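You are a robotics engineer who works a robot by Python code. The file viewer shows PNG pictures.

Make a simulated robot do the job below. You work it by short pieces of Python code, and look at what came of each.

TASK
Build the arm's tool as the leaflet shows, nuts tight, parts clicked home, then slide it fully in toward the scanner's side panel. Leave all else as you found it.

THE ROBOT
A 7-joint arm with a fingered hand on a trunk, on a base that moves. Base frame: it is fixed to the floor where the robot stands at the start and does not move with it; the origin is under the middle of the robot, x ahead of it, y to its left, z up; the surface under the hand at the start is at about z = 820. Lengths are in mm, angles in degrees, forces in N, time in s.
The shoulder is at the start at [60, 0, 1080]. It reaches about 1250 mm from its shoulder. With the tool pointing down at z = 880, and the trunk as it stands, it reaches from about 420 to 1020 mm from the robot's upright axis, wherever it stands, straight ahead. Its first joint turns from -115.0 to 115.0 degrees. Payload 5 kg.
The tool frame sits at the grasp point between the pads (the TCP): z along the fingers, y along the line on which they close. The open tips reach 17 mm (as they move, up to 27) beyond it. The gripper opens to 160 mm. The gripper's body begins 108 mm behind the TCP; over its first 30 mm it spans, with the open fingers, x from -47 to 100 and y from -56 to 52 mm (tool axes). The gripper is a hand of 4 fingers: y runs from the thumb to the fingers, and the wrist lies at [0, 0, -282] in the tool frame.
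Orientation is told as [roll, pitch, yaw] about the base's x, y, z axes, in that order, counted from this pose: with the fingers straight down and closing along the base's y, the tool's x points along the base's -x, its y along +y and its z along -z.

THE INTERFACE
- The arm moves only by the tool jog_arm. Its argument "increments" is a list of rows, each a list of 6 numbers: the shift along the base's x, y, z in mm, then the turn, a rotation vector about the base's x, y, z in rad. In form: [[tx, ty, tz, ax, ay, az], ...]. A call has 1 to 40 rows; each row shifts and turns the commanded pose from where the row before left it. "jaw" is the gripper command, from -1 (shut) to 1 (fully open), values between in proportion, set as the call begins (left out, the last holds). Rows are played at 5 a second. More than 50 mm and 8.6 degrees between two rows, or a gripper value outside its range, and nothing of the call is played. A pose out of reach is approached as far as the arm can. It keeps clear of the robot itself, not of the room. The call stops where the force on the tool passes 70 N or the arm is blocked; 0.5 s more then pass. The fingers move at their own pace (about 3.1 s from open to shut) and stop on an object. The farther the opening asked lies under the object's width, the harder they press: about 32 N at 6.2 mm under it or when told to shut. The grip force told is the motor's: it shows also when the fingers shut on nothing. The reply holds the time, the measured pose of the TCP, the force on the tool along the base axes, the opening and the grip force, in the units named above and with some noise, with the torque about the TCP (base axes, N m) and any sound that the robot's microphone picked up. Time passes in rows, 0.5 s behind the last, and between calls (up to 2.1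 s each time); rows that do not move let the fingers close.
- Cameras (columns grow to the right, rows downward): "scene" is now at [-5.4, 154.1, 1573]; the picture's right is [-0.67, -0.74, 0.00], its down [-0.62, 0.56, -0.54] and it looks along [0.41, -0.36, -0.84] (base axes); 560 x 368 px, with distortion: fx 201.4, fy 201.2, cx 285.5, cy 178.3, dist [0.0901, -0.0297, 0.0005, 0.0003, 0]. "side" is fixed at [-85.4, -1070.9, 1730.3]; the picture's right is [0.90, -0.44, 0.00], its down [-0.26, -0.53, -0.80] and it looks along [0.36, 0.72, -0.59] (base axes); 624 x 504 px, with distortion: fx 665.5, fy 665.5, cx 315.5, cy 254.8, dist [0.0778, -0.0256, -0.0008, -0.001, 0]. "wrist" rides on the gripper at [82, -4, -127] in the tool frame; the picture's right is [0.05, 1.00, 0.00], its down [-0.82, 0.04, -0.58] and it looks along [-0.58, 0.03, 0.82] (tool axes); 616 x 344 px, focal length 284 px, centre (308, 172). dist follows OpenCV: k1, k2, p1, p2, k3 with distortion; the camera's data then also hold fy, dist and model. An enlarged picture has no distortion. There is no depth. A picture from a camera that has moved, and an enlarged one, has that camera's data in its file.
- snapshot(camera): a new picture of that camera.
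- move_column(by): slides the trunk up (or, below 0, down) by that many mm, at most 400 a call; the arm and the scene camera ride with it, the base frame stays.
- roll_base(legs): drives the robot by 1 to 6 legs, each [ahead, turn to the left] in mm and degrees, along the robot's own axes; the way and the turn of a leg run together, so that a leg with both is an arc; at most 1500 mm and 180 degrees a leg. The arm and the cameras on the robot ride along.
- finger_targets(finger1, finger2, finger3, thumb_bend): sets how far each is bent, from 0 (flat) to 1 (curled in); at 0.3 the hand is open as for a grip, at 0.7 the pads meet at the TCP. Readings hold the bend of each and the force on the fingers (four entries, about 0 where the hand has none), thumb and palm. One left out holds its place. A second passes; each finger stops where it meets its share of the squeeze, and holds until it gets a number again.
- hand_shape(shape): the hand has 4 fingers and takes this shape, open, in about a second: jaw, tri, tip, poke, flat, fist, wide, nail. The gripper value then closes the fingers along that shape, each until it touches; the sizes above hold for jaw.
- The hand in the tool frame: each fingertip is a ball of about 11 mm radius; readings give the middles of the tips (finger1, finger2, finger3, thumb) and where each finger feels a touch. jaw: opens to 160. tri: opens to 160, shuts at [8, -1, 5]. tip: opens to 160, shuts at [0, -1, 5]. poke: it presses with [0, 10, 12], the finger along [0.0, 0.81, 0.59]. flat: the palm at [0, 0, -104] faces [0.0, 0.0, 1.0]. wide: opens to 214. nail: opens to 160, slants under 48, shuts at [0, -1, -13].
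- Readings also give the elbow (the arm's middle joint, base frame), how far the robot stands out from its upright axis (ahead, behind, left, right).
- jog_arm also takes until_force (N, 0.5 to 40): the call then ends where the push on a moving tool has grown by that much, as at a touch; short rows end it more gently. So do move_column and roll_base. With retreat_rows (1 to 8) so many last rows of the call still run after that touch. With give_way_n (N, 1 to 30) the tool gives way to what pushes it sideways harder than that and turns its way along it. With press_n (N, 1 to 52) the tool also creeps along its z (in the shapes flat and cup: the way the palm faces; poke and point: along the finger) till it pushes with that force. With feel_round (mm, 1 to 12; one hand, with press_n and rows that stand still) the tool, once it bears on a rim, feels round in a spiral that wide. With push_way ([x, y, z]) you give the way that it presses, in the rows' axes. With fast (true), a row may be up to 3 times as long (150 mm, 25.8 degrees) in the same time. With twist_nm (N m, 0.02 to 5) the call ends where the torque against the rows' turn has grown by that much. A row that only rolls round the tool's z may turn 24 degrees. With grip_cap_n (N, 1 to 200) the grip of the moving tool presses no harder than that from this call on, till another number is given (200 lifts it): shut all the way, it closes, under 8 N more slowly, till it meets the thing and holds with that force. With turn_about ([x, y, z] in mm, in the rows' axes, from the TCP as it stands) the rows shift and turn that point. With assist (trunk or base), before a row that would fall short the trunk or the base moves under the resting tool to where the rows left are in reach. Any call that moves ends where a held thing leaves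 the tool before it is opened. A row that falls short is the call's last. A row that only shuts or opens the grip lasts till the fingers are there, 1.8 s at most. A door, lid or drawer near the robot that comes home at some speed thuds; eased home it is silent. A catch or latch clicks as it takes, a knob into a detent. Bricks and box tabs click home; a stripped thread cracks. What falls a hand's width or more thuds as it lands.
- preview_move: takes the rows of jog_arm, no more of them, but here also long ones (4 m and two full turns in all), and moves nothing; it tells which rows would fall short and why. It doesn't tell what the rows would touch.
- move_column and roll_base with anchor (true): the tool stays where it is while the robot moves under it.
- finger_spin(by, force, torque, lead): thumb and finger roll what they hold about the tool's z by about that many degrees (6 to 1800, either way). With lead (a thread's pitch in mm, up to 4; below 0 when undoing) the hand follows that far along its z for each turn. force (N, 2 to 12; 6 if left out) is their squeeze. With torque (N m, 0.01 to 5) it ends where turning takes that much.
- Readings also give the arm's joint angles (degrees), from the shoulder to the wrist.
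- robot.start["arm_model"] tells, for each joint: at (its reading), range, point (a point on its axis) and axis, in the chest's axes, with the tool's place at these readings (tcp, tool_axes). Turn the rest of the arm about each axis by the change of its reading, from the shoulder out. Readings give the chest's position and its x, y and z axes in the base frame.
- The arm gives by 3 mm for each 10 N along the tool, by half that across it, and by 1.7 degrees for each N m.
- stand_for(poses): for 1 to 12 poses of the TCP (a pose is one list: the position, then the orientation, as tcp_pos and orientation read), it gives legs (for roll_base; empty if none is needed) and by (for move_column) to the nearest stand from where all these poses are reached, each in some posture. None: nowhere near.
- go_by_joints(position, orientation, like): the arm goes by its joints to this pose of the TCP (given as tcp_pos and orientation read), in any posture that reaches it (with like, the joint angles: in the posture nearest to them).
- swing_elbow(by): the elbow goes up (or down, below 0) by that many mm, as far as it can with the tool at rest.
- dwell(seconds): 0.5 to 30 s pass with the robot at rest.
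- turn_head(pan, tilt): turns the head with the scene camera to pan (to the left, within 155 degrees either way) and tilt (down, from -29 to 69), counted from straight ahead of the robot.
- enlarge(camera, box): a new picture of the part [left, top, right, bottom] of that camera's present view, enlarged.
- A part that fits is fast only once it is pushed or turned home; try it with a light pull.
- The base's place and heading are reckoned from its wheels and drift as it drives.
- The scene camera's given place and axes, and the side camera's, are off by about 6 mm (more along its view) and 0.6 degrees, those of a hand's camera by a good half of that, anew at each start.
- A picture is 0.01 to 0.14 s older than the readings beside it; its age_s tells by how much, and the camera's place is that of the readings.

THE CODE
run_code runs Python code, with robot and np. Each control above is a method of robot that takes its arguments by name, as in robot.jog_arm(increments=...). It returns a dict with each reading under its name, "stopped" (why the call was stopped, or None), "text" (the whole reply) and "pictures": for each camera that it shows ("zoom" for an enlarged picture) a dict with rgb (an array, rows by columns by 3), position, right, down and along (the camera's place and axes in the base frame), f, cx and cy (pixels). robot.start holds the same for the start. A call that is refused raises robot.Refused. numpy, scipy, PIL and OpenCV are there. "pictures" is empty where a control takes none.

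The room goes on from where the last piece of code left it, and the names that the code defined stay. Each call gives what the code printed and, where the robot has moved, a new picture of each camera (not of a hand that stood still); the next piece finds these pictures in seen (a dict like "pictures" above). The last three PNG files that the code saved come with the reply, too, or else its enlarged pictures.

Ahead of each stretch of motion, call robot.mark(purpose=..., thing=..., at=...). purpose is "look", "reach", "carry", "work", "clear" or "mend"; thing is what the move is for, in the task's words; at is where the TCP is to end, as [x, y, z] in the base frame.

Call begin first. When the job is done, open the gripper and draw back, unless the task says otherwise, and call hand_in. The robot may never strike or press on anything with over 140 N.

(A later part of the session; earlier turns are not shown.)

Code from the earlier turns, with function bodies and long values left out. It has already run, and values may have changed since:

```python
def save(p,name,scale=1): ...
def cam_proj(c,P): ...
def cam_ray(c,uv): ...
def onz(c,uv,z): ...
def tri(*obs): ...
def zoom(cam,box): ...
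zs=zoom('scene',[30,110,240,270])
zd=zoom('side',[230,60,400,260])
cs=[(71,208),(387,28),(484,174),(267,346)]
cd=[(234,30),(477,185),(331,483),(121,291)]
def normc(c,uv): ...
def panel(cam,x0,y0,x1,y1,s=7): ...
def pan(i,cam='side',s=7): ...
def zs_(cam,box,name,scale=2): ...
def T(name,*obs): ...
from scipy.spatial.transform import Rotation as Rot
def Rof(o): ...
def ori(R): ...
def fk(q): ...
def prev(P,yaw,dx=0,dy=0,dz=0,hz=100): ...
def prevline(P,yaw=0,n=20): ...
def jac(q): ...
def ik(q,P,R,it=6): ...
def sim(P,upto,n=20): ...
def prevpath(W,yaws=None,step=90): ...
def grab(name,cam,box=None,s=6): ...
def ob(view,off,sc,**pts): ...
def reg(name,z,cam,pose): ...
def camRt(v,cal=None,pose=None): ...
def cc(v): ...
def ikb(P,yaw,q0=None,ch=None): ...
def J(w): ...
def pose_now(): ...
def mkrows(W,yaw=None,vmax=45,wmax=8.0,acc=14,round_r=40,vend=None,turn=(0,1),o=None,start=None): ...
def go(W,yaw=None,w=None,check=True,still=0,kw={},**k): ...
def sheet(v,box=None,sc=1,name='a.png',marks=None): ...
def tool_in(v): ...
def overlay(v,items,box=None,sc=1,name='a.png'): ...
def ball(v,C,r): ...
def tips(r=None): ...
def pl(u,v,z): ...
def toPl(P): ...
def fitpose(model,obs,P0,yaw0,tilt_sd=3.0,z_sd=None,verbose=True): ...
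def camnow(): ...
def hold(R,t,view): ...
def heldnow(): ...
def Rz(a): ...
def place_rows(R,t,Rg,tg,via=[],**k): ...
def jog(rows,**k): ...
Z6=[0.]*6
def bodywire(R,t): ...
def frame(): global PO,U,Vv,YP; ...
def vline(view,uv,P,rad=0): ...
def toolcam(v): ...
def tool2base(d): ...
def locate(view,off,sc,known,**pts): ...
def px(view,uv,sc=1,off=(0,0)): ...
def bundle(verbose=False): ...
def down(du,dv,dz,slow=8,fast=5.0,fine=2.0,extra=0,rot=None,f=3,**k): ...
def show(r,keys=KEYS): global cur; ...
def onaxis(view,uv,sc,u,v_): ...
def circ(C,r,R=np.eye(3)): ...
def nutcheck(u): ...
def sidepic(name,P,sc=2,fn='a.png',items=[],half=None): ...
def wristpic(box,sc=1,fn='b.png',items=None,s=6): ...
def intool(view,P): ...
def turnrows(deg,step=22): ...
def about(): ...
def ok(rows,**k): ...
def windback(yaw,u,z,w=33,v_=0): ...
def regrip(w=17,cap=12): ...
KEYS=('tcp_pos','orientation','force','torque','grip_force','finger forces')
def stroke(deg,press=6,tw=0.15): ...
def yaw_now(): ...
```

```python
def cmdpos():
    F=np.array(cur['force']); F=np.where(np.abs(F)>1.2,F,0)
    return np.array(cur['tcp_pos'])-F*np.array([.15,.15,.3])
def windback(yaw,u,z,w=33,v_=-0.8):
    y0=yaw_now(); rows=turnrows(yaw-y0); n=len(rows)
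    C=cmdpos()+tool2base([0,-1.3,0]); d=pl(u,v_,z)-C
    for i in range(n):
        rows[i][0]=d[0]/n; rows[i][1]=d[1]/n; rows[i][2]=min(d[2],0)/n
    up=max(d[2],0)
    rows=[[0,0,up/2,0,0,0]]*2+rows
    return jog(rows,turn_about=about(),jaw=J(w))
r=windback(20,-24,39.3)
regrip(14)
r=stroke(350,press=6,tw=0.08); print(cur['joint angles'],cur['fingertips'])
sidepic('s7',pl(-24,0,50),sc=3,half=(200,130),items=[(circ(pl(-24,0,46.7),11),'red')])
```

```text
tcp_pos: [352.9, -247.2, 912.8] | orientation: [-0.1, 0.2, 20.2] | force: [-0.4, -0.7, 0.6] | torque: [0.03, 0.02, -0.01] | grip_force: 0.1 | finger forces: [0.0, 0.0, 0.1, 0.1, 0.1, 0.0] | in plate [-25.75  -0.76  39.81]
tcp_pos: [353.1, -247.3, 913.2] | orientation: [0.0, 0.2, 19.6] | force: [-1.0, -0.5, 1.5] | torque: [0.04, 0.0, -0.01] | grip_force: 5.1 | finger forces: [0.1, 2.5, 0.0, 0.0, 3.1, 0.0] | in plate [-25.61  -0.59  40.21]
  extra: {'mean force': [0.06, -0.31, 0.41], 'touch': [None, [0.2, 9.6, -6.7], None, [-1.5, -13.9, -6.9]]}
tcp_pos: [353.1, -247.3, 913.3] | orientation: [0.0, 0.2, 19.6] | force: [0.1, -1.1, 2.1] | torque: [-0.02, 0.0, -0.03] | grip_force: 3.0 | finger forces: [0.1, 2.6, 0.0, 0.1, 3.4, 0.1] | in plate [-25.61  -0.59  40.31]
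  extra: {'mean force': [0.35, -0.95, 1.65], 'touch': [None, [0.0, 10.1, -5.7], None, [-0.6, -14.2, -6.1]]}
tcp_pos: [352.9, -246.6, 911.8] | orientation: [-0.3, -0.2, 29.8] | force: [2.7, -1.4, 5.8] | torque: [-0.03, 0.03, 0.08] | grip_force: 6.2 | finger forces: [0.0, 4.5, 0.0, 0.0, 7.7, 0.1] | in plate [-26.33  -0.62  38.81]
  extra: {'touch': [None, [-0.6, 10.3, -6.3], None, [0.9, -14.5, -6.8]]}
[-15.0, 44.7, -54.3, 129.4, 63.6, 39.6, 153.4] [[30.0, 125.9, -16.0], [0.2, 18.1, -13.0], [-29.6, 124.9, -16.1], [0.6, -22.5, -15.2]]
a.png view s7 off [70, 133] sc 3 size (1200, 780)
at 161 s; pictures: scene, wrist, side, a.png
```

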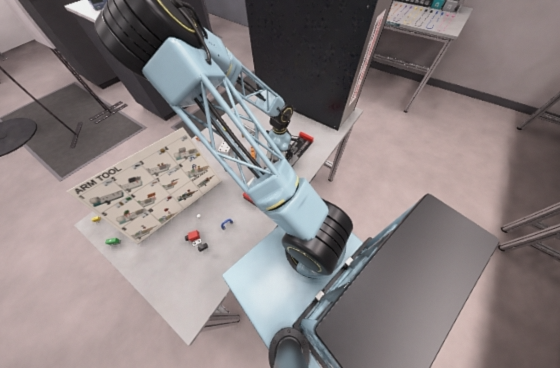

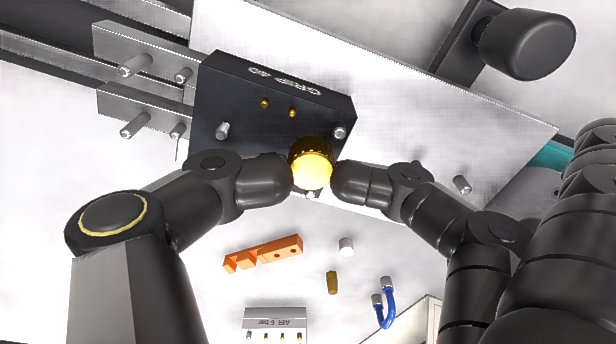

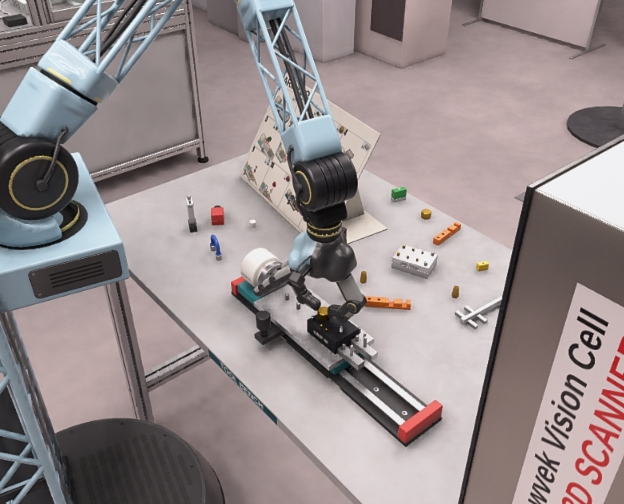

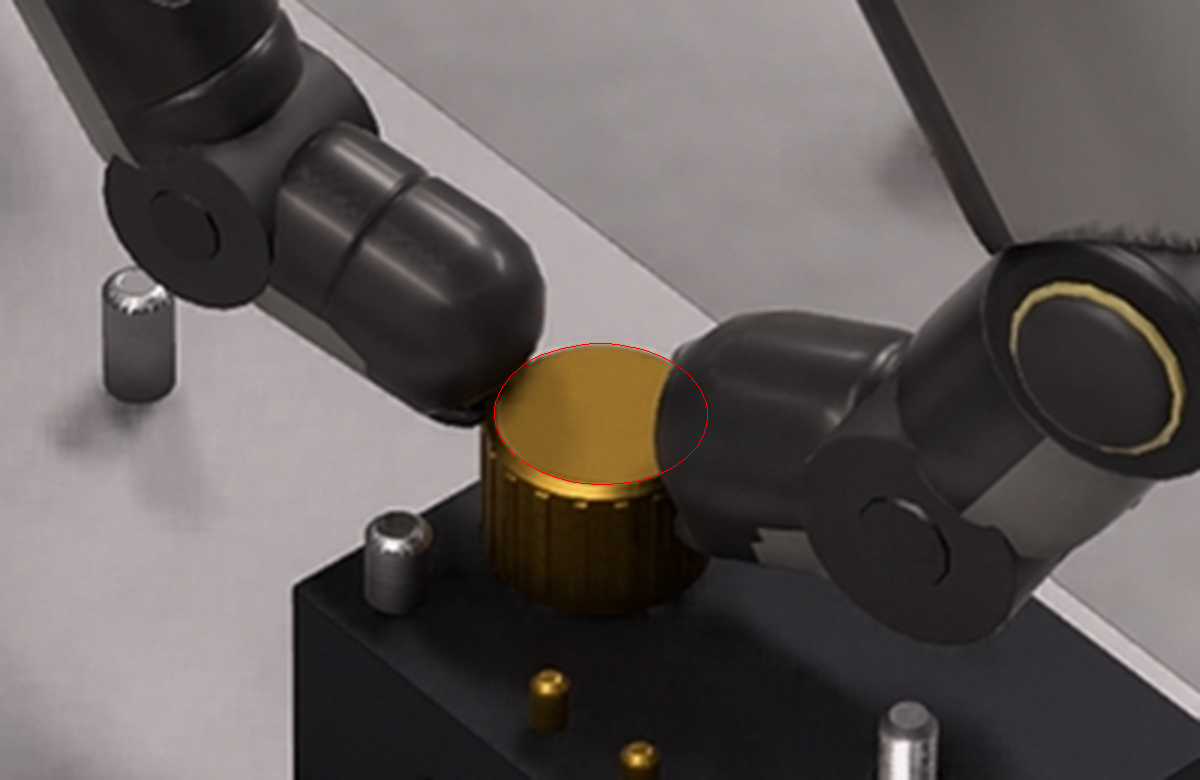

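```python
def windback(yaw,u,z,w=33,v_=-0.8,zpass=None):
    y0=yaw_now(); rows=turnrows(yaw-y0); n=len(rows)
    C=cmdpos()+tool2base([0,-1.3,0]); zp=z if zpass is None else zpass; d=pl(u,v_,zp)-C
    for i in range(n):
        rows[i][0]=d[0]/n; rows[i][1]=d[1]/n; rows[i][2]=min(d[2],0)/n
    up=max(d[2],0)
    rows=[[0,0,up/2,0,0,0]]*2+rows
    if zpass is not None: rows+=[[0,0,(z-zp)/2,0,0,0]]*2
    return jog(rows,turn_about=about(),jaw=J(w))
r=windback(-137,-24,34.2,zpass=40)
jog([Z6]*2,jaw=J(10),grip_cap_n=30); r=show(robot.finger_targets(finger1=0.0,finger3=0.0))
n=wristpic([258,115,361,200],sc=1.2,fn='a.png')
```

```text
tcp_pos: [352.7, -250.3, 905.6] | orientation: [0.0, 0.1, -136.8] | force: [-0.2, 0.2, -0.6] | torque: [0.02, 0.01, -0.01] | grip_force: 0.0 | finger forces: [0.0, 0.0, 0.0, 0.0, 0.0, 0.0] | in plate [-22.77  -1.66  32.61]
tcp_pos: [352.4, -250.1, 905.5] | orientation: [0.0, 0.1, -136.9] | force: [-1.3, -0.4, -0.3] | torque: [-0.06, -0.03, -0.01] | grip_force: 30.0 | finger forces: [0.1, 23.4, 0.4, 0.1, 24.0, 0.1] | in plate [-23.04  -1.9   32.51]
  extra: {'mean force': [-0.51, 0.06, 0.31], 'touch': [None, [0.9, 11.3, -9.0], [-31.0, 92.3, -1.8], [1.3, -12.9, -11.1]]}
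tcp_pos: [352.5, -250.2, 905.6] | orientation: [0.0, 0.1, -136.9] | force: [-1.7, 0.6, 0.1] | torque: [0.0, -0.02, 0.0] | grip_force: 23.7 | finger forces: [0.0, 23.8, 0.0, 0.0, 24.2, 0.0] | in plate [-22.92  -1.83  32.61]
  extra: {'mean force': [-1.02, -0.07, 0.17], 'touch': [None, [1.1, 10.7, -9.6], None, [1.8, -12.5, -10.8]]}
a.png view w12 off [0, 0] sc 1.2 size (741, 612)
at 166 s; pictures: scene, wrist, side, a.png
```

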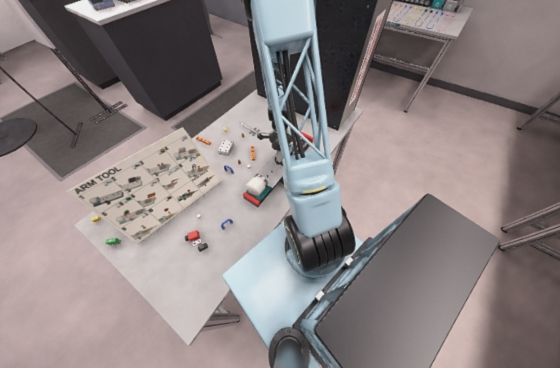

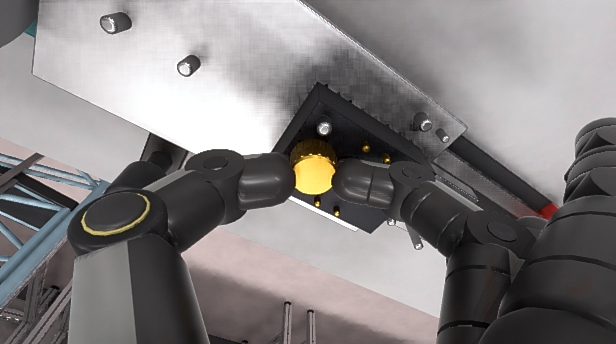

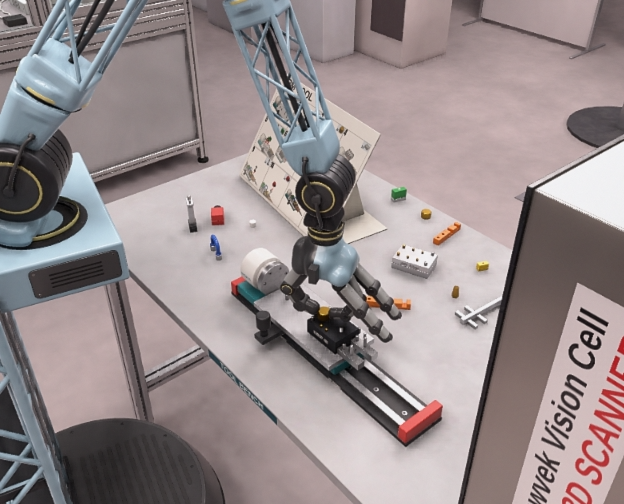

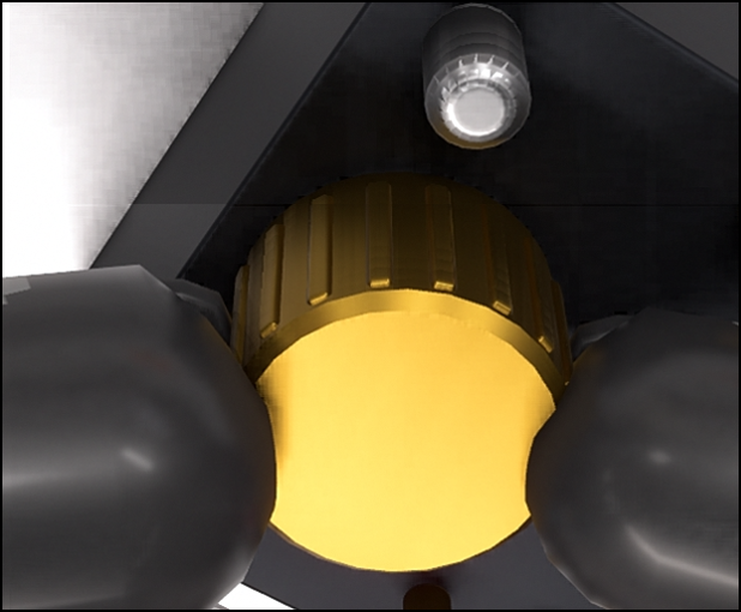

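```python
r=jog([[0,0,0,0,0,np.radians(-4)]]*12,turn_about=about(),twist_nm=0.3)
print(r.get('touch'))
n=wristpic([258,115,361,200],sc=1.2,fn='a.png')
```

```text
tcp_pos: [350.4, -248.1, 907.7] | orientation: [-0.3, 0.3, -179.5] | force: [-1.1, 0.2, 0.8] | torque: [0.02, -0.03, 0.15] | grip_force: 22.6 | finger forces: [0.0, 22.8, 0.0, 0.0, 23.8, 0.0] | in plate [-25.44  -3.4   34.71]
STOPPED: stopped in row 12: the torque grew by the amount asked; the commanded pose is now the meas
  extra: {'touch': [None, [0.3, 11.1, -7.9], None, [1.6, -13.6, -8.2]]}
[None, [0.3, 11.1, -7.9], None, [1.6, -13.6, -8.2]]
a.png view w13 off [0, 0] sc 1.2 size (741, 612)
at 170 s; pictures: scene, wrist, side, a.png
```

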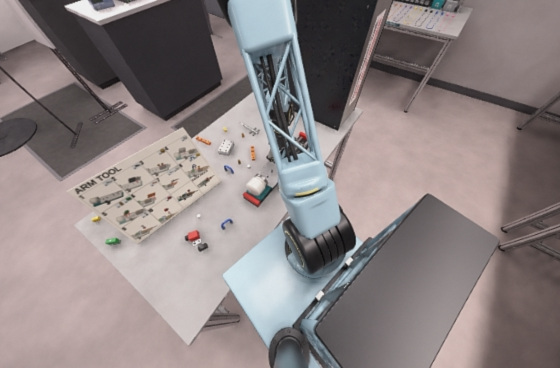

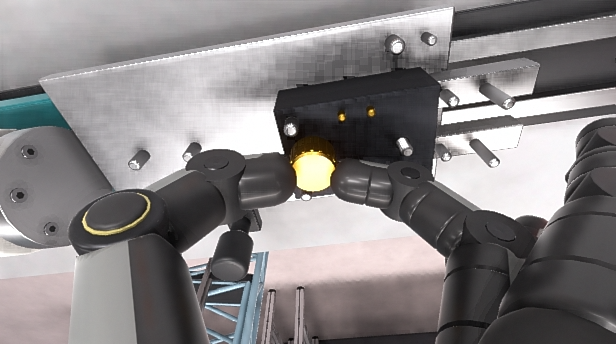

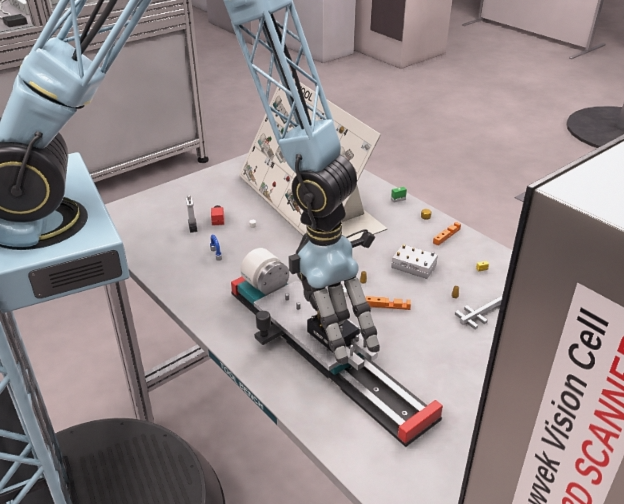

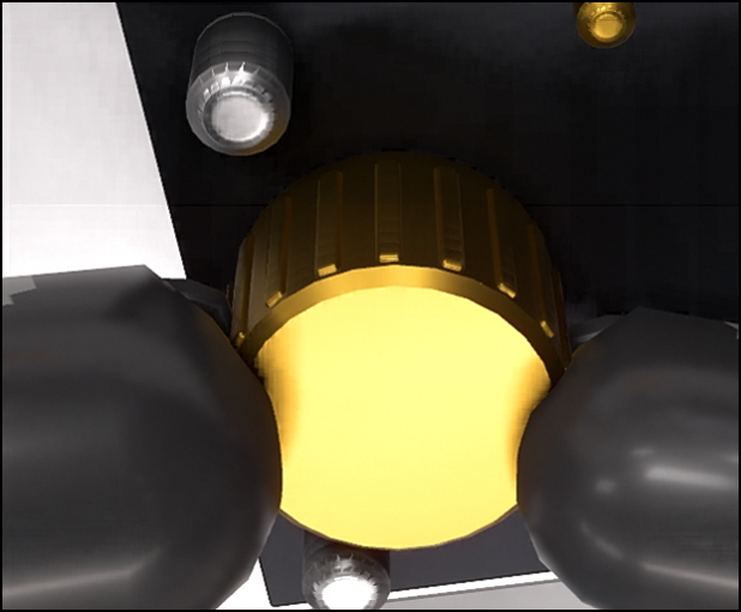

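```python
y0=cur['orientation'][2]
r=jog([[0,0,0,0,0,np.radians(-2)]]*7,turn_about=about(),twist_nm=0.3,press_n=8)
print(r.get('touch'))
n=wristpic([258,115,361,200],sc=1.2,fn='a.png')
```

```text
tcp_pos: [350.4, -247.7, 907.8] | orientation: [-0.5, 0.3, 167.2] | force: [-2.3, 3.3, 8.1] | torque: [-0.01, -0.01, 0.41] | grip_force: 28.6 | finger forces: [0.1, 26.4, 0.0, 0.1, 30.9, 0.1] | in plate [-25.83  -3.31  34.81]
  extra: {'touch': [None, [0.0, 10.6, -6.1], None, [2.6, -13.0, -6.5]]}
[None, [0.0, 10.6, -6.1], None, [2.6, -13.0, -6.5]]
a.png view w14 off [0, 0] sc 1.2 size (741, 612)
at 173 s; pictures: scene, wrist, side, a.png
```

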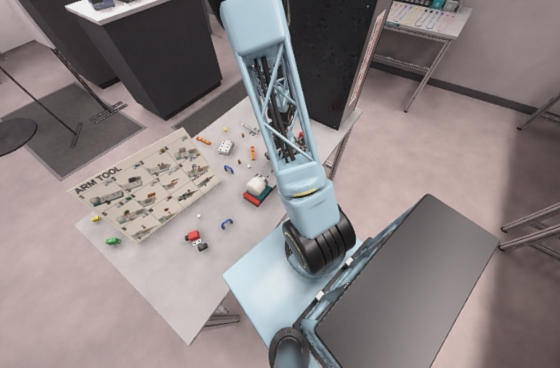

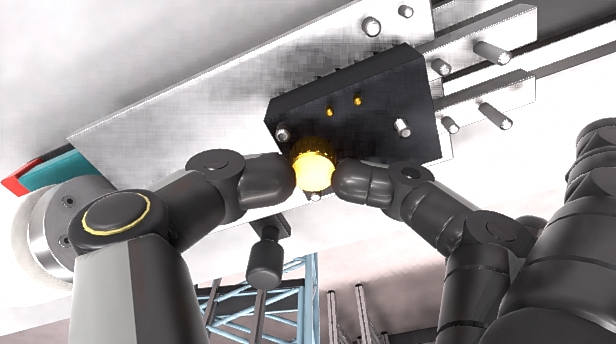

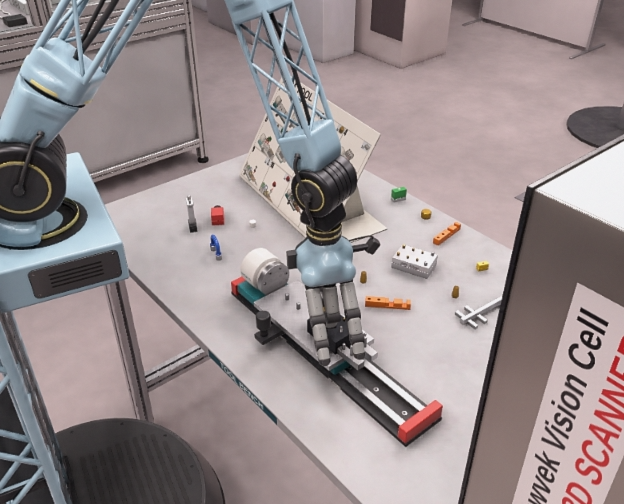

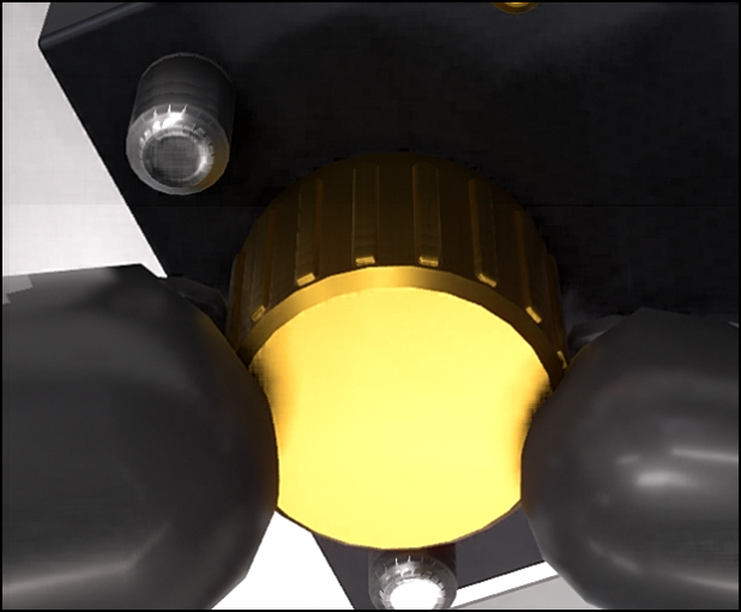

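```python
TZ=821.3
c=cc('s1'); n2=onz(c,(728/1.2,260/1.2),837.6); print('nut2',n2, 'green1',onz(c,(533/1.2,99/1.2),853))
print('stand',onz(c,(450/1.2,386/1.2),823),onz(c,(283/1.2,279/1.2),823),onz(c,(85/1.2,348/1.2),823))
LC=np.array([tri((cc(dict(zs,cam='scene',pose='old')),a),(cc(dict(zd,cam='side')),b))[0] for a,b in zip(cs,cd)])
gs=np.linspace(0,1,25)
ex=np.array([0.996,0.088,0])
LEAF=np.array([(LC[0]*(1-a)+LC[1]*a)*(1-b)+(LC[3]*(1-a)+LC[2]*a)*b for a in gs for b in gs])
foot=onz(c,(283/1.2,279/1.2),823)
GUS=[]
for dy in (0,100,200):
    f0=foot+dy*np.array([-0.088,0.996,0]); top=LC[1]*.8+LC[2]*.2; top=top+np.array([-0.088,0.996,0])*(95+dy)
    GUS+= [f0*(1-a)+top*a for a in gs]
sa=onz(cc('B1'),(850/2,62/2),TZ); sb=onz(cc('B1'),(1030/2,135/2),TZ); print('panel',sa,sb)
sd_=(sa-sb)/np.linalg.norm(sa-sb)
SCAN=np.array([sb+sd_*a+[0,0,z] for a in np.arange(-260,400,25) for z in np.arange(0,700,25)])
FL=np.array([pl(-175-a,38*np.cos(t),28+38*np.sin(t)) for a in (0,20,40,60,80) for t in np.linspace(0,np.pi,9)])
OBST={'leaflet':LEAF,'gusset':np.array(GUS),'scanner':SCAN,'flange':FL}
def hand_spheres(shape='tip',w=30):
    h=w/2
    S=[((0,0,-140),58),((0,0,-190),50),((0,0,-235),50),((0,0,-282),62),((98,-4,-140),28),((65,-4,-150),15),((-55,0,-175),25),
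       ((0,h+11,5),12),((0,h+30,-20),14),((0,h*.6+45,-55),15),((0,50,-95),16),((0,-h-13,3),14),((0,-h-34,-18),17),((0,-h*.7-55,-52),19),((0,-50,-95),19)]
    for x in (-30,30):
        if shape=='jaw': S+=[((x,h+11,5),12),((x,h+30,-20),14),((x,h*.6+45,-55),15),((x,50,-95),16)]
        else: S+=[((x,124,-14),13),((x,96,5),12),((x,108,-45),16),((x,80,-75),16),((x,50,-100),16)]
    return np.array([s[0] for s in S],float),np.array([s[1] for s in S],float)
def clearance(rows,shape='tip',w=30,start=None,q=None):
    p,R=pose_now() if start is None else start
    C,rad=hand_spheres(shape,w); best={}; ch=np.array([-131,0,cur['chest position'][2]])
    q=np.array(cur['joint angles'],float) if q is None else q
    for i,r_ in enumerate(rows):
        p=p+np.array(r_[:3]); R=Rot.from_rotvec(r_[3:]).as_matrix()@R
        q=ik(q,p-ch,R,2); pts=fk(q)[2]+ch
        arm=np.array([pts[5]+(pts[3]-pts[5])*a for a in np.linspace(.1,1,10)]); ar=np.r_[[58]*8,70,80]
        for part,X,rr in (('hand',C@R.T+p,rad),('arm',arm,ar)):
            for k,O in OBST.items():
                d=(np.linalg.norm(X[:,None]-O[None],axis=2)-rr[:,None]).min()
                if d<best.get((part,k),(1e9,))[0]: best[(part,k)]=(round(d),i)
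    print('clear',{k:v for k,v in best.items() if v[0]<120},'q end',q.round(0))
    return min(v[0] for v in best.values())
W=[np.array(cur['tcp_pos'])+[0,0,75],[730,-130,985],[n2[0],n2[1],940]]
rows=mkrows(W,-90,round_r=70,turn=(.12,.7)); print(len(rows),yaw_now()); clearance(rows,w=160)
rows2=rows+mkrows([[n2[0],n2[1],842]],None,start=W[-1]); clearance(rows2,w=40)
```

```text
nut2 [798.78  52.6  837.6 ] green1 [782.02 153.54 853.  ]
stand [683.46  47.18 823.  ] [666.43 130.26 823.  ] [583.67 122.87 823.  ]
panel [ 745.3  -592.22  821.3 ] [ 586.29 -633.04  821.3 ]
22 -192.8
clear {('hand', 'leaflet'): (56, 19), ('hand', 'gusset'): (81, 21), ('hand', 'flange'): (34, 0)} q end [-6. 59. -5. 61.  5. 60.  1.]
clear {('hand', 'leaflet'): (77, 15), ('hand', 'gusset'): (94, 27), ('hand', 'flange'): (75, 0), ('arm', 'leaflet'): (57, 27)} q end [-6. 66. -4. 60.  5. 54.  1.]
at 173 s; pictures: none, as the robot has not moved
```

```python
robot.mark(purpose='clear',thing='first brass nut',at=list(pl(-24,0,100)))
r=jog([[0,0,1.2,0,0,0],[0,0,1.2,0,0,0],Z6],jaw=J(36))
robot.mark(purpose='reach',thing='second brass nut',at=[n2[0],n2[1],842])
r=go([np.array(cur['tcp_pos'])+[0,0,75],[730,-130,985],[n2[0],n2[1]-8,925]],yaw=-90,round_r=70,turn=(.12,.7),w=100)
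r=show(robot.hand_shape(shape='tip')); print(cur['joint angles'])
n=wristpic([200,0,400,170],sc=1,fn='a.png')
```

```text
tcp_pos: [351.4, -249.6, 907.3] | orientation: [-0.5, 0.3, 166.7] | force: [0.2, 0.1, 0.3] | torque: [-0.01, 0.02, 0.01] | grip_force: 0.0 | finger forces: [0.1, 0.1, 0.1, 0.0, 0.1, 0.0] | in plate [-23.75  -2.76  34.31]
tcp_pos: [800.3, 44.4, 922.7] | orientation: [0.3, 0.0, -90.4] | force: [0.8, 0.0, -0.3] | torque: [-0.04, -0.02, -0.03] | grip_force: 0.1 | finger forces: [0.0, 0.0, 0.1, 0.1, 0.0, 0.1] | in plate [-208.72  500.95   49.71]
tcp_pos: [800.2, 44.2, 923.1] | orientation: [0.5, 0.1, -90.3] | force: [-0.1, 0.7, 0.3] | torque: [-0.02, 0.02, 0.03] | grip_force: 0.1 | finger forces: [0.0, 0.1, 0.0, 0.0, 0.0, 0.0] | in plate [-208.55  500.81   50.11]
[-4.9, 60.1, -3.8, 61.5, 4.0, 58.1, 1.3]
a.png view w15 off [0, 0] sc 1 size (1200, 1020)
at 180 s; pictures: scene, wrist, side, a.png
```

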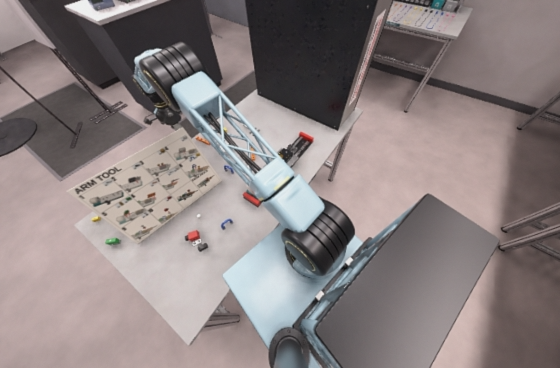

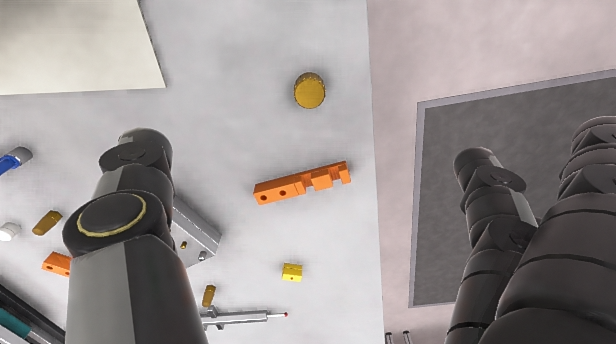

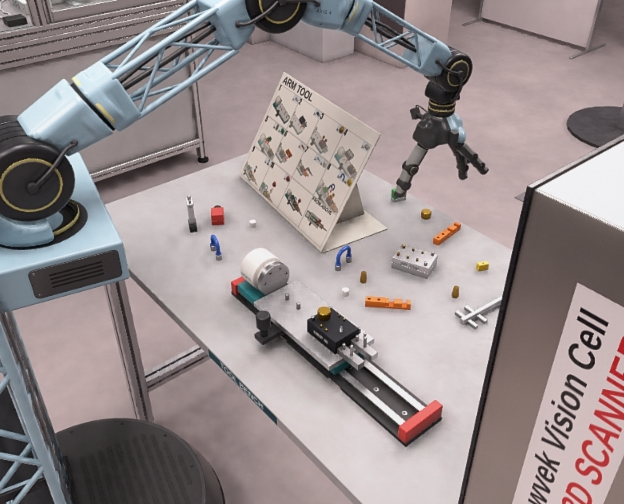

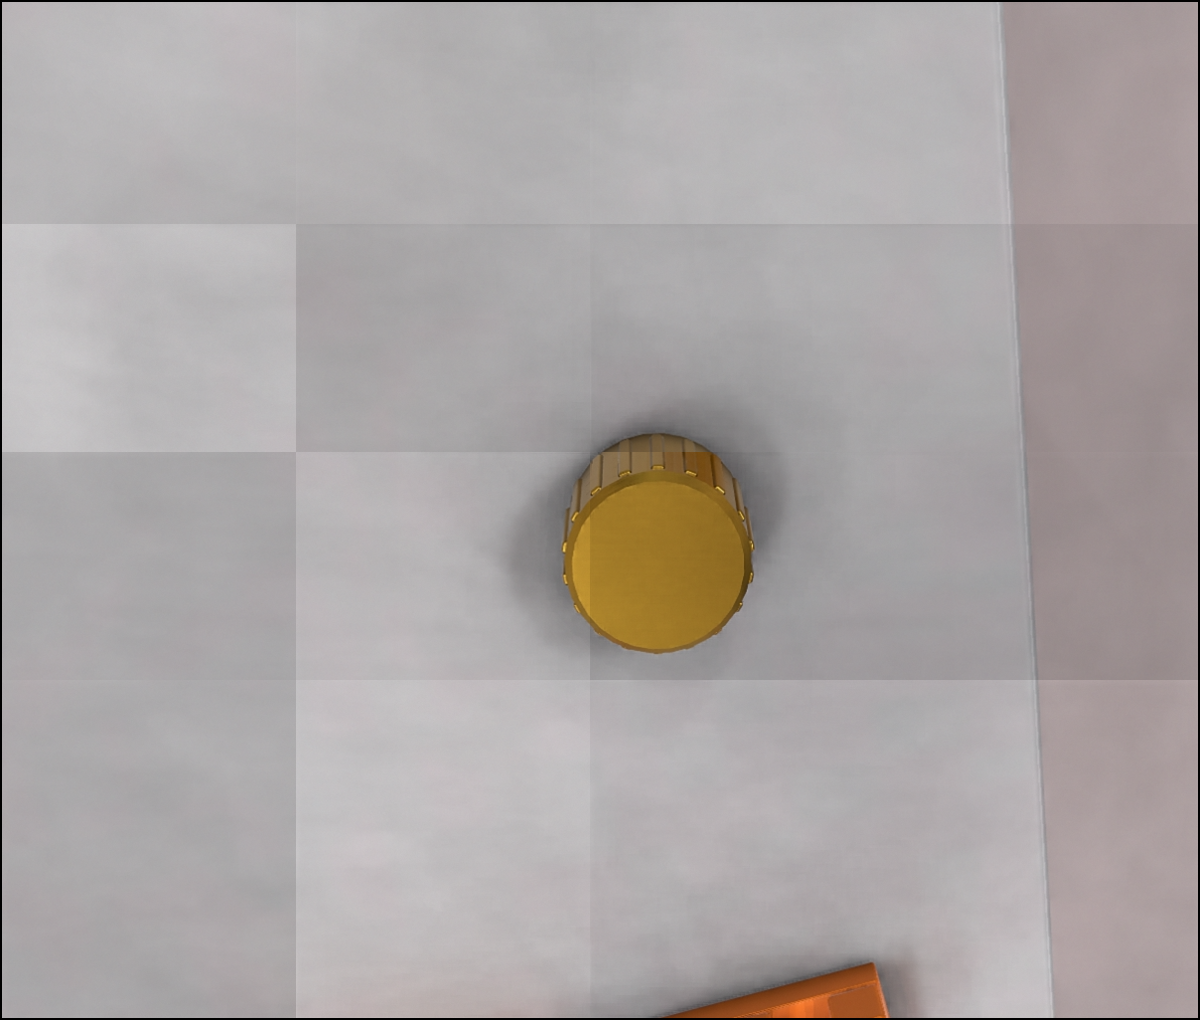

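```python
p,e=tri(px('w15',(658.5,566)),px('s1',(728,260),1.2)); print(p,e)
t_=intool('w15',p); print('in tool',t_)
def goto_rel(d_base,yaw=None,via_h=None,**k):
    """move by a measured offset (base axes) from where the tool really is"""
    p0=np.array(cur['tcp_pos']); tg=p0+d_base
    W=[tg] if via_h is None else [tg+[0,0,via_h],tg]
    return go(W,yaw=yaw,**k)
# nut top is to end 4.8 mm beyond the TCP, on the pinch line
d=Rof(cur['orientation'])@t_-Rof([0,0,-90])@np.array([0,-1.3,4.3]); print(d)
r=goto_rel(d,yaw=-90,via_h=30,w=38,vmax=8,acc=4,turn=(0,.5),round_r=15,still=2)
n=wristpic([258,105,361,190],sc=1.2,fn='a.png')
```

```text
[797.65  50.92 838.91] [0.2, 0.2]
in tool [ 6.71 -1.94 84.87]
[  0.14   6.86 -80.58]
tcp_pos: [797.8, 53.1, 843.5] | orientation: [-0.2, -0.2, -89.9] | force: [-0.6, -0.2, -0.8] | torque: [-0.02, 0.04, 0.01] | grip_force: 0.1 | finger forces: [0.0, 0.0, 0.0, 0.0, 0.0, 0.1] | in plate [-217.76  500.48  -29.49]
  extra: {'mean force': [0.16, -0.03, 0.11]}
a.png view w16 off [0, 0] sc 1.2 size (741, 612)
at 183 s; pictures: scene, wrist, side, a.png
```

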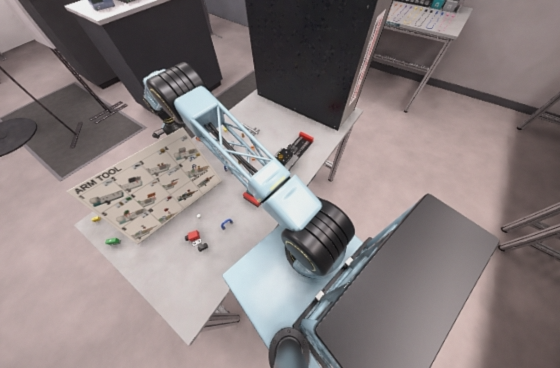

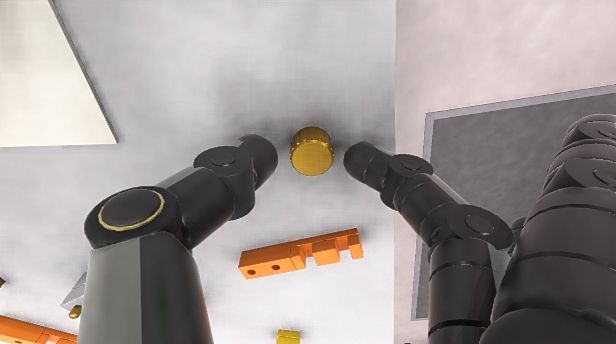

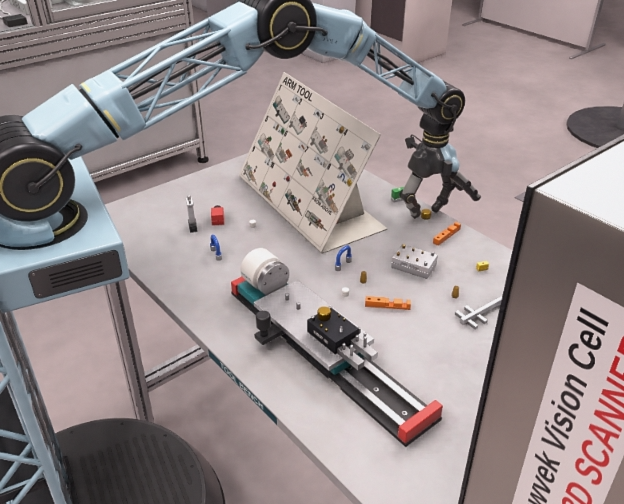

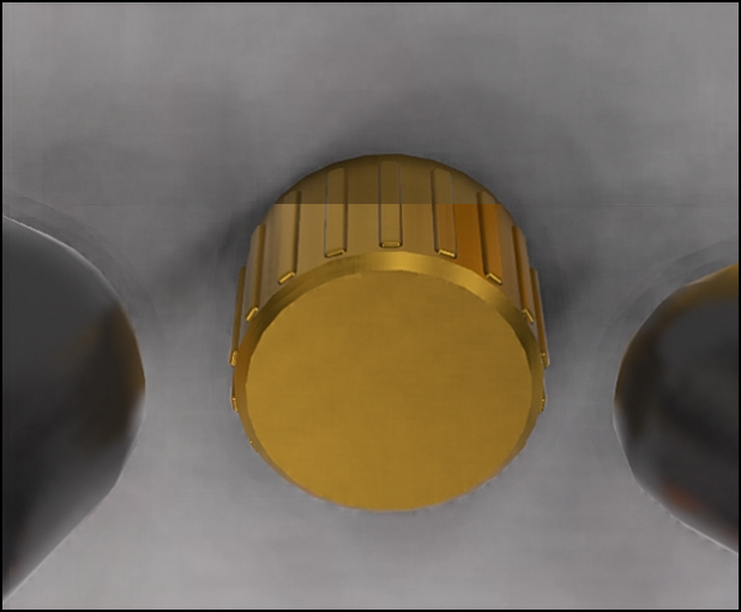

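```python
r=jog([Z6],jaw=-1,grip_cap_n=12)
robot.mark(purpose='carry',thing='second brass nut',at=list(pl(24,0,60)))
tg=pl(24,-0.6,38.8+28+21)-Rof([0,0,50])@np.array([0,-1.3,0])
W=[[795,45,900],[740,-130,985],[420,-285,990],tg]
rows=mkrows(W,50,round_r=70,turn=(.35,.95)); assert clearance(rows)>25
r=go(W,yaw=50,round_r=70,turn=(.35,.95),still=2); print(cur['joint angles'],r.get('touch'))
n=wristpic([258,45,361,200],sc=1.2,fn='a.png')
sidepic('s8',pl(24,0,60),sc=3,half=(200,170),fn='b.png')
```

```text
tcp_pos: [797.8, 53.1, 843.7] | orientation: [-0.2, -0.2, -89.9] | force: [-0.3, 0.3, 0.9] | torque: [-0.03, 0.02, -0.02] | grip_force: 12.5 | finger forces: [0.0, 7.8, 0.0, 0.1, 7.5, 0.0] | in plate [-217.76  500.48  -29.29]
  extra: {'mean force': [-0.05, 0.21, 0.1], 'touch': [None, [0.4, 10.3, 8.2], None, [0.1, -12.7, 9.6]]}
clear {('hand', 'leaflet'): (77, 7), ('hand', 'gusset'): (98, 0), ('hand', 'flange'): (83, 25), ('arm', 'leaflet'): (65, 0)} q end [  59.   30.   29.  124.  -27.   32. -149.]
tcp_pos: [797.6, 48.4, 873.0] | orientation: [-0.3, -0.3, -89.9] | force: [1.1, 1.1, 0.1] | torque: [-0.06, 0.03, 0.02] | grip_force: 0.1 | finger forces: [0.0, 0.0, 0.1, 0.0, 0.0, 0.1] | in plate [-213.23  499.23    0.01]
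STOPPED: stopped in row 4: the held thing left the tool; the commanded pose is now the measured one
[-4.9, 63.6, -3.5, 61.0, 3.6, 55.8, 1.2] None
a.png view w17 off [0, 0] sc 1.2 size (741, 1116)
b.png view s8 off [73, 94] sc 3 size (1200, 1020)
at 186 s; pictures: scene, wrist, side, a.png, b.png
```

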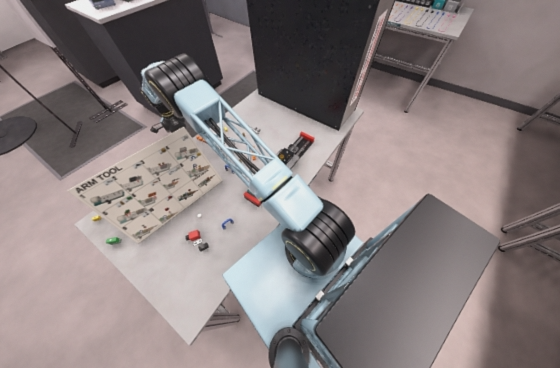

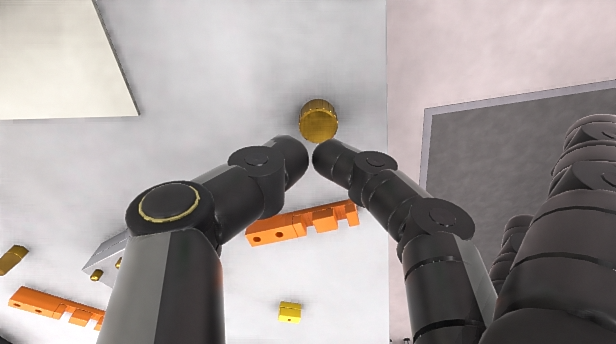

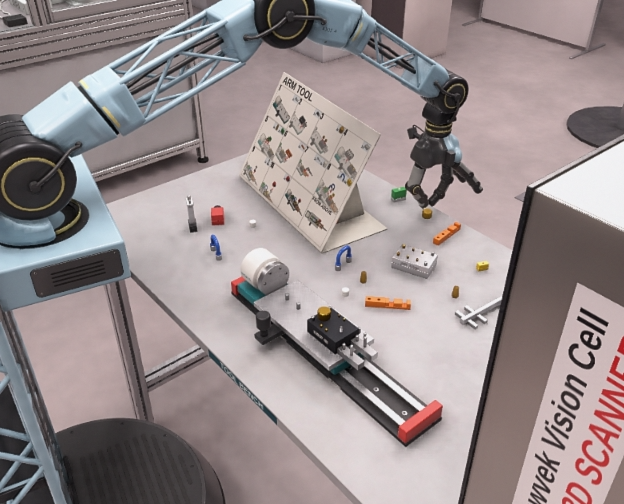

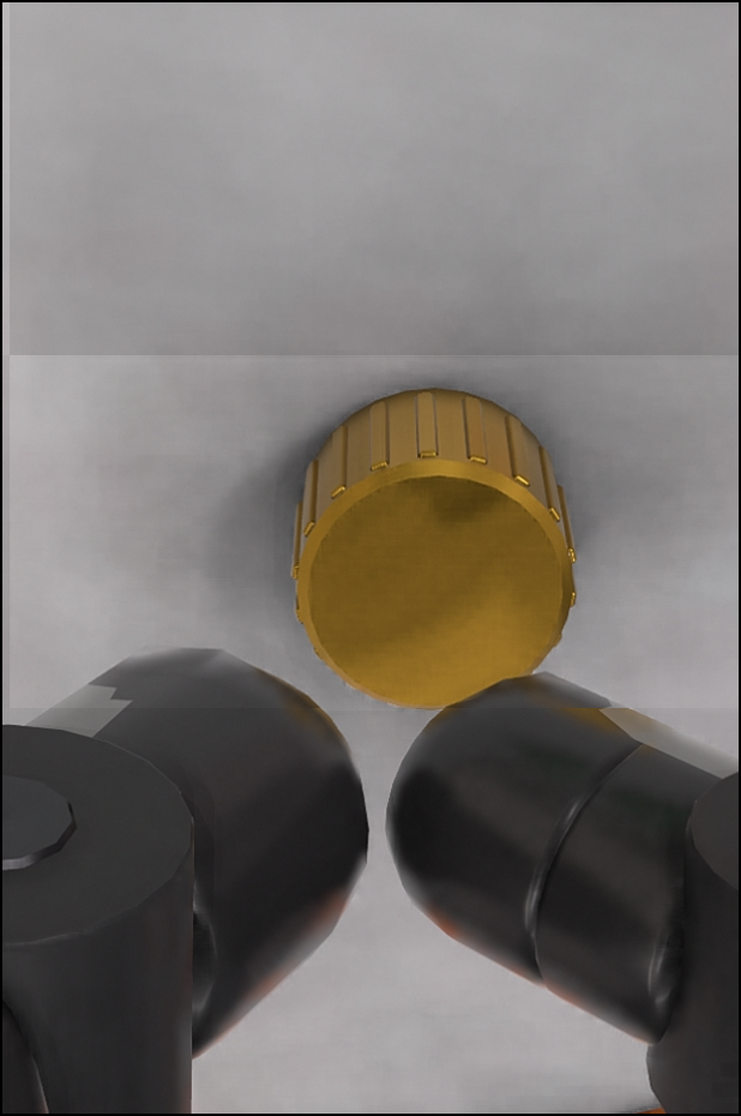

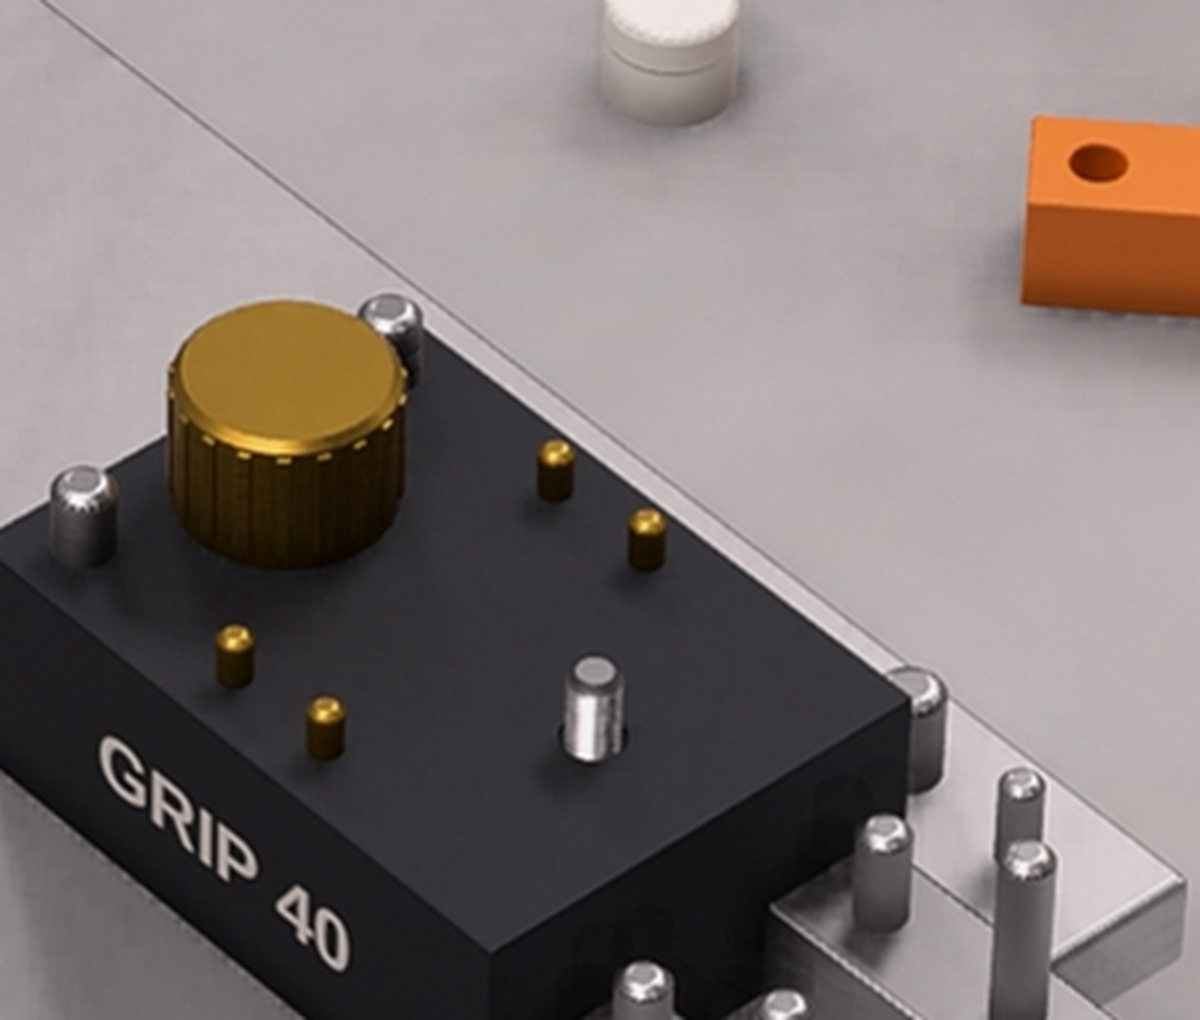

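```python
c=toolcam('w17'); ztop=cur['tcp_pos'][2]-837.4
t_=onz(c,(435/1.2,590/1.2),ztop); print(t_, 'top dia',np.linalg.norm(onz(c,(310/1.2,590/1.2),ztop)-onz(c,(561/1.2,590/1.2),ztop)))
c16=toolcam('w16'); print('dia16',np.linalg.norm(onz(c16,(246/1.2,390/1.2),6.1)-onz(c16,(532/1.2,390/1.2),6.1)))
c6=toolcam('w6'); print('dia6',np.linalg.norm(onz(c6,(398/1.3,447/1.3),13.5)-onz(c6,(698/1.3,447/1.3),13.5)))
robot.mark(purpose='mend',thing='second brass nut (grip again, lower)',at=[802,52,840])
d=tool2base(t_-[0,-1.3,ztop])
r=jog([[d[0]/3,d[1]/3,-2,0,0,0]]*3+[[0,0,-4,0,0,0]]*2,jaw=J(40))
def touchdown(dz,dxy=(0,0),back=0.8,f=2.5,slow=5):
    a=max(dz-slow,0); n=max(1,int(np.ceil(a/4.5)))
    rows=[[dxy[0]/n,dxy[1]/n,-a/n,0,0,0]]*n+[[0,0,-1.5,0,0,0]]*int(np.ceil((min(slow,dz)+4)/1.5))+[[0,0,back,0,0,0]]
    return jog(rows,until_force=f,retreat_rows=1)
r=touchdown(cur['tcp_pos'][2]-839,back=1.0)
r=jog([Z6],jaw=-1,grip_cap_n=12)
```

```text
[ 4.03  3.43 35.6 ] top dia 21.80092456854113
dia16 21.87778111799981
dia6 22.007275337746975
tcp_pos: [802.3, 49.3, 860.7] | orientation: [-0.2, -0.2, -89.9] | force: [-0.3, -0.3, -0.5] | torque: [0.0, 0.01, 0.02] | grip_force: 0.0 | finger forces: [0.0, 0.0, 0.0, 0.0, 0.1, 0.0] | in plate [-213.05  504.01  -12.29]
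tcp_pos: [800.6, 49.5, 840.3] | orientation: [-0.2, -0.2, -89.9] | force: [0.3, 0.6, 0.6] | torque: [0.0, 0.0, 0.03] | grip_force: 0.1 | finger forces: [0.0, 0.1, 0.0, 0.0, 0.1, 0.1] | in plate [-213.63  502.4   -32.69]
  extra: {'a touch in row 10; it went on from row 11': ''}
tcp_pos: [800.7, 49.6, 840.0] | orientation: [-0.2, -0.2, -89.9] | force: [-0.1, 0.4, -0.7] | torque: [0.01, 0.01, 0.01] | grip_force: 12.5 | finger forces: [0.0, 9.9, 0.0, 0.0, 10.0, 0.0] | in plate [-213.7   502.52  -32.99]
  extra: {'mean force': [-0.06, 0.04, 0.0], 'touch': [None, [2.5, 11.1, 5.9], None, [0.9, -11.6, 4.5]]}
at 192 s; pictures: scene, wrist, side
```

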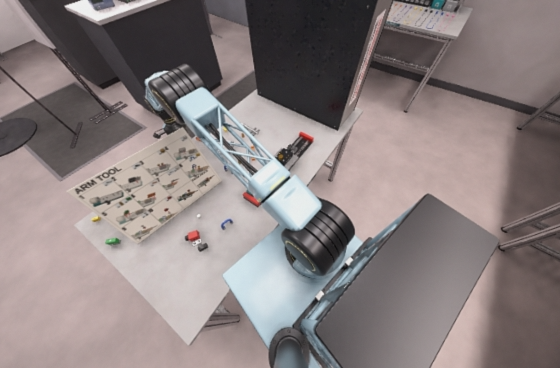

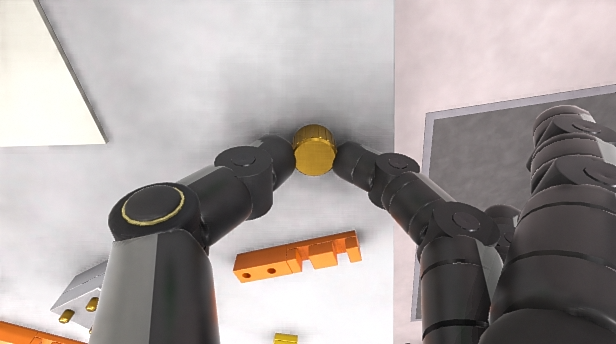

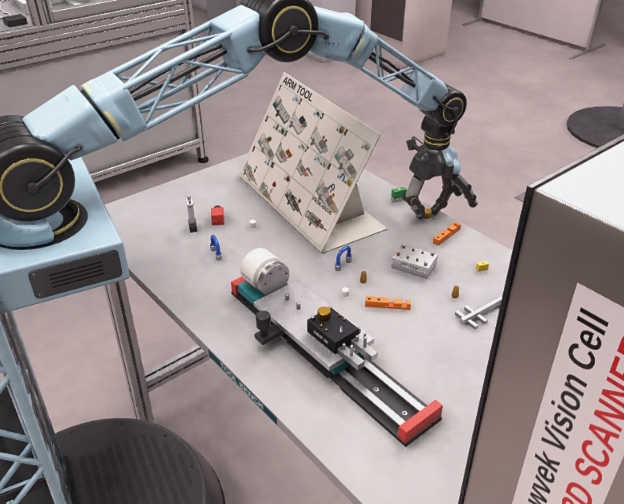

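```python
def snap_w():
    c=robot.snapshot(camera='wrist')['pictures']['wrist']; return c
n=wristpic([258,115,361,172],sc=1,fn='a.png')
r=jog([Z6,[0.6,2.0,0,0,0,0],[0.4,1.6,-0.5,0,0,0],Z6],jaw=J(31))
n=wristpic([258,125,361,182],sc=1.5,fn='b.png')
```

```text
a.png view w18 off [0, 0] sc 1 size (618, 342)
tcp_pos: [802.4, 53.9, 840.2] | orientation: [-0.2, -0.2, -89.9] | force: [1.2, 0.6, 0.0] | torque: [0.0, -0.03, -0.02] | grip_force: 0.0 | finger forces: [0.0, 0.0, 0.0, 0.0, 0.0, 0.0] | in plate [-217.5   505.15  -32.79]
b.png view w19 off [0, 0] sc 1.5 size (927, 511)
at 194 s; pictures: scene, wrist, side, a.png, b.png
```

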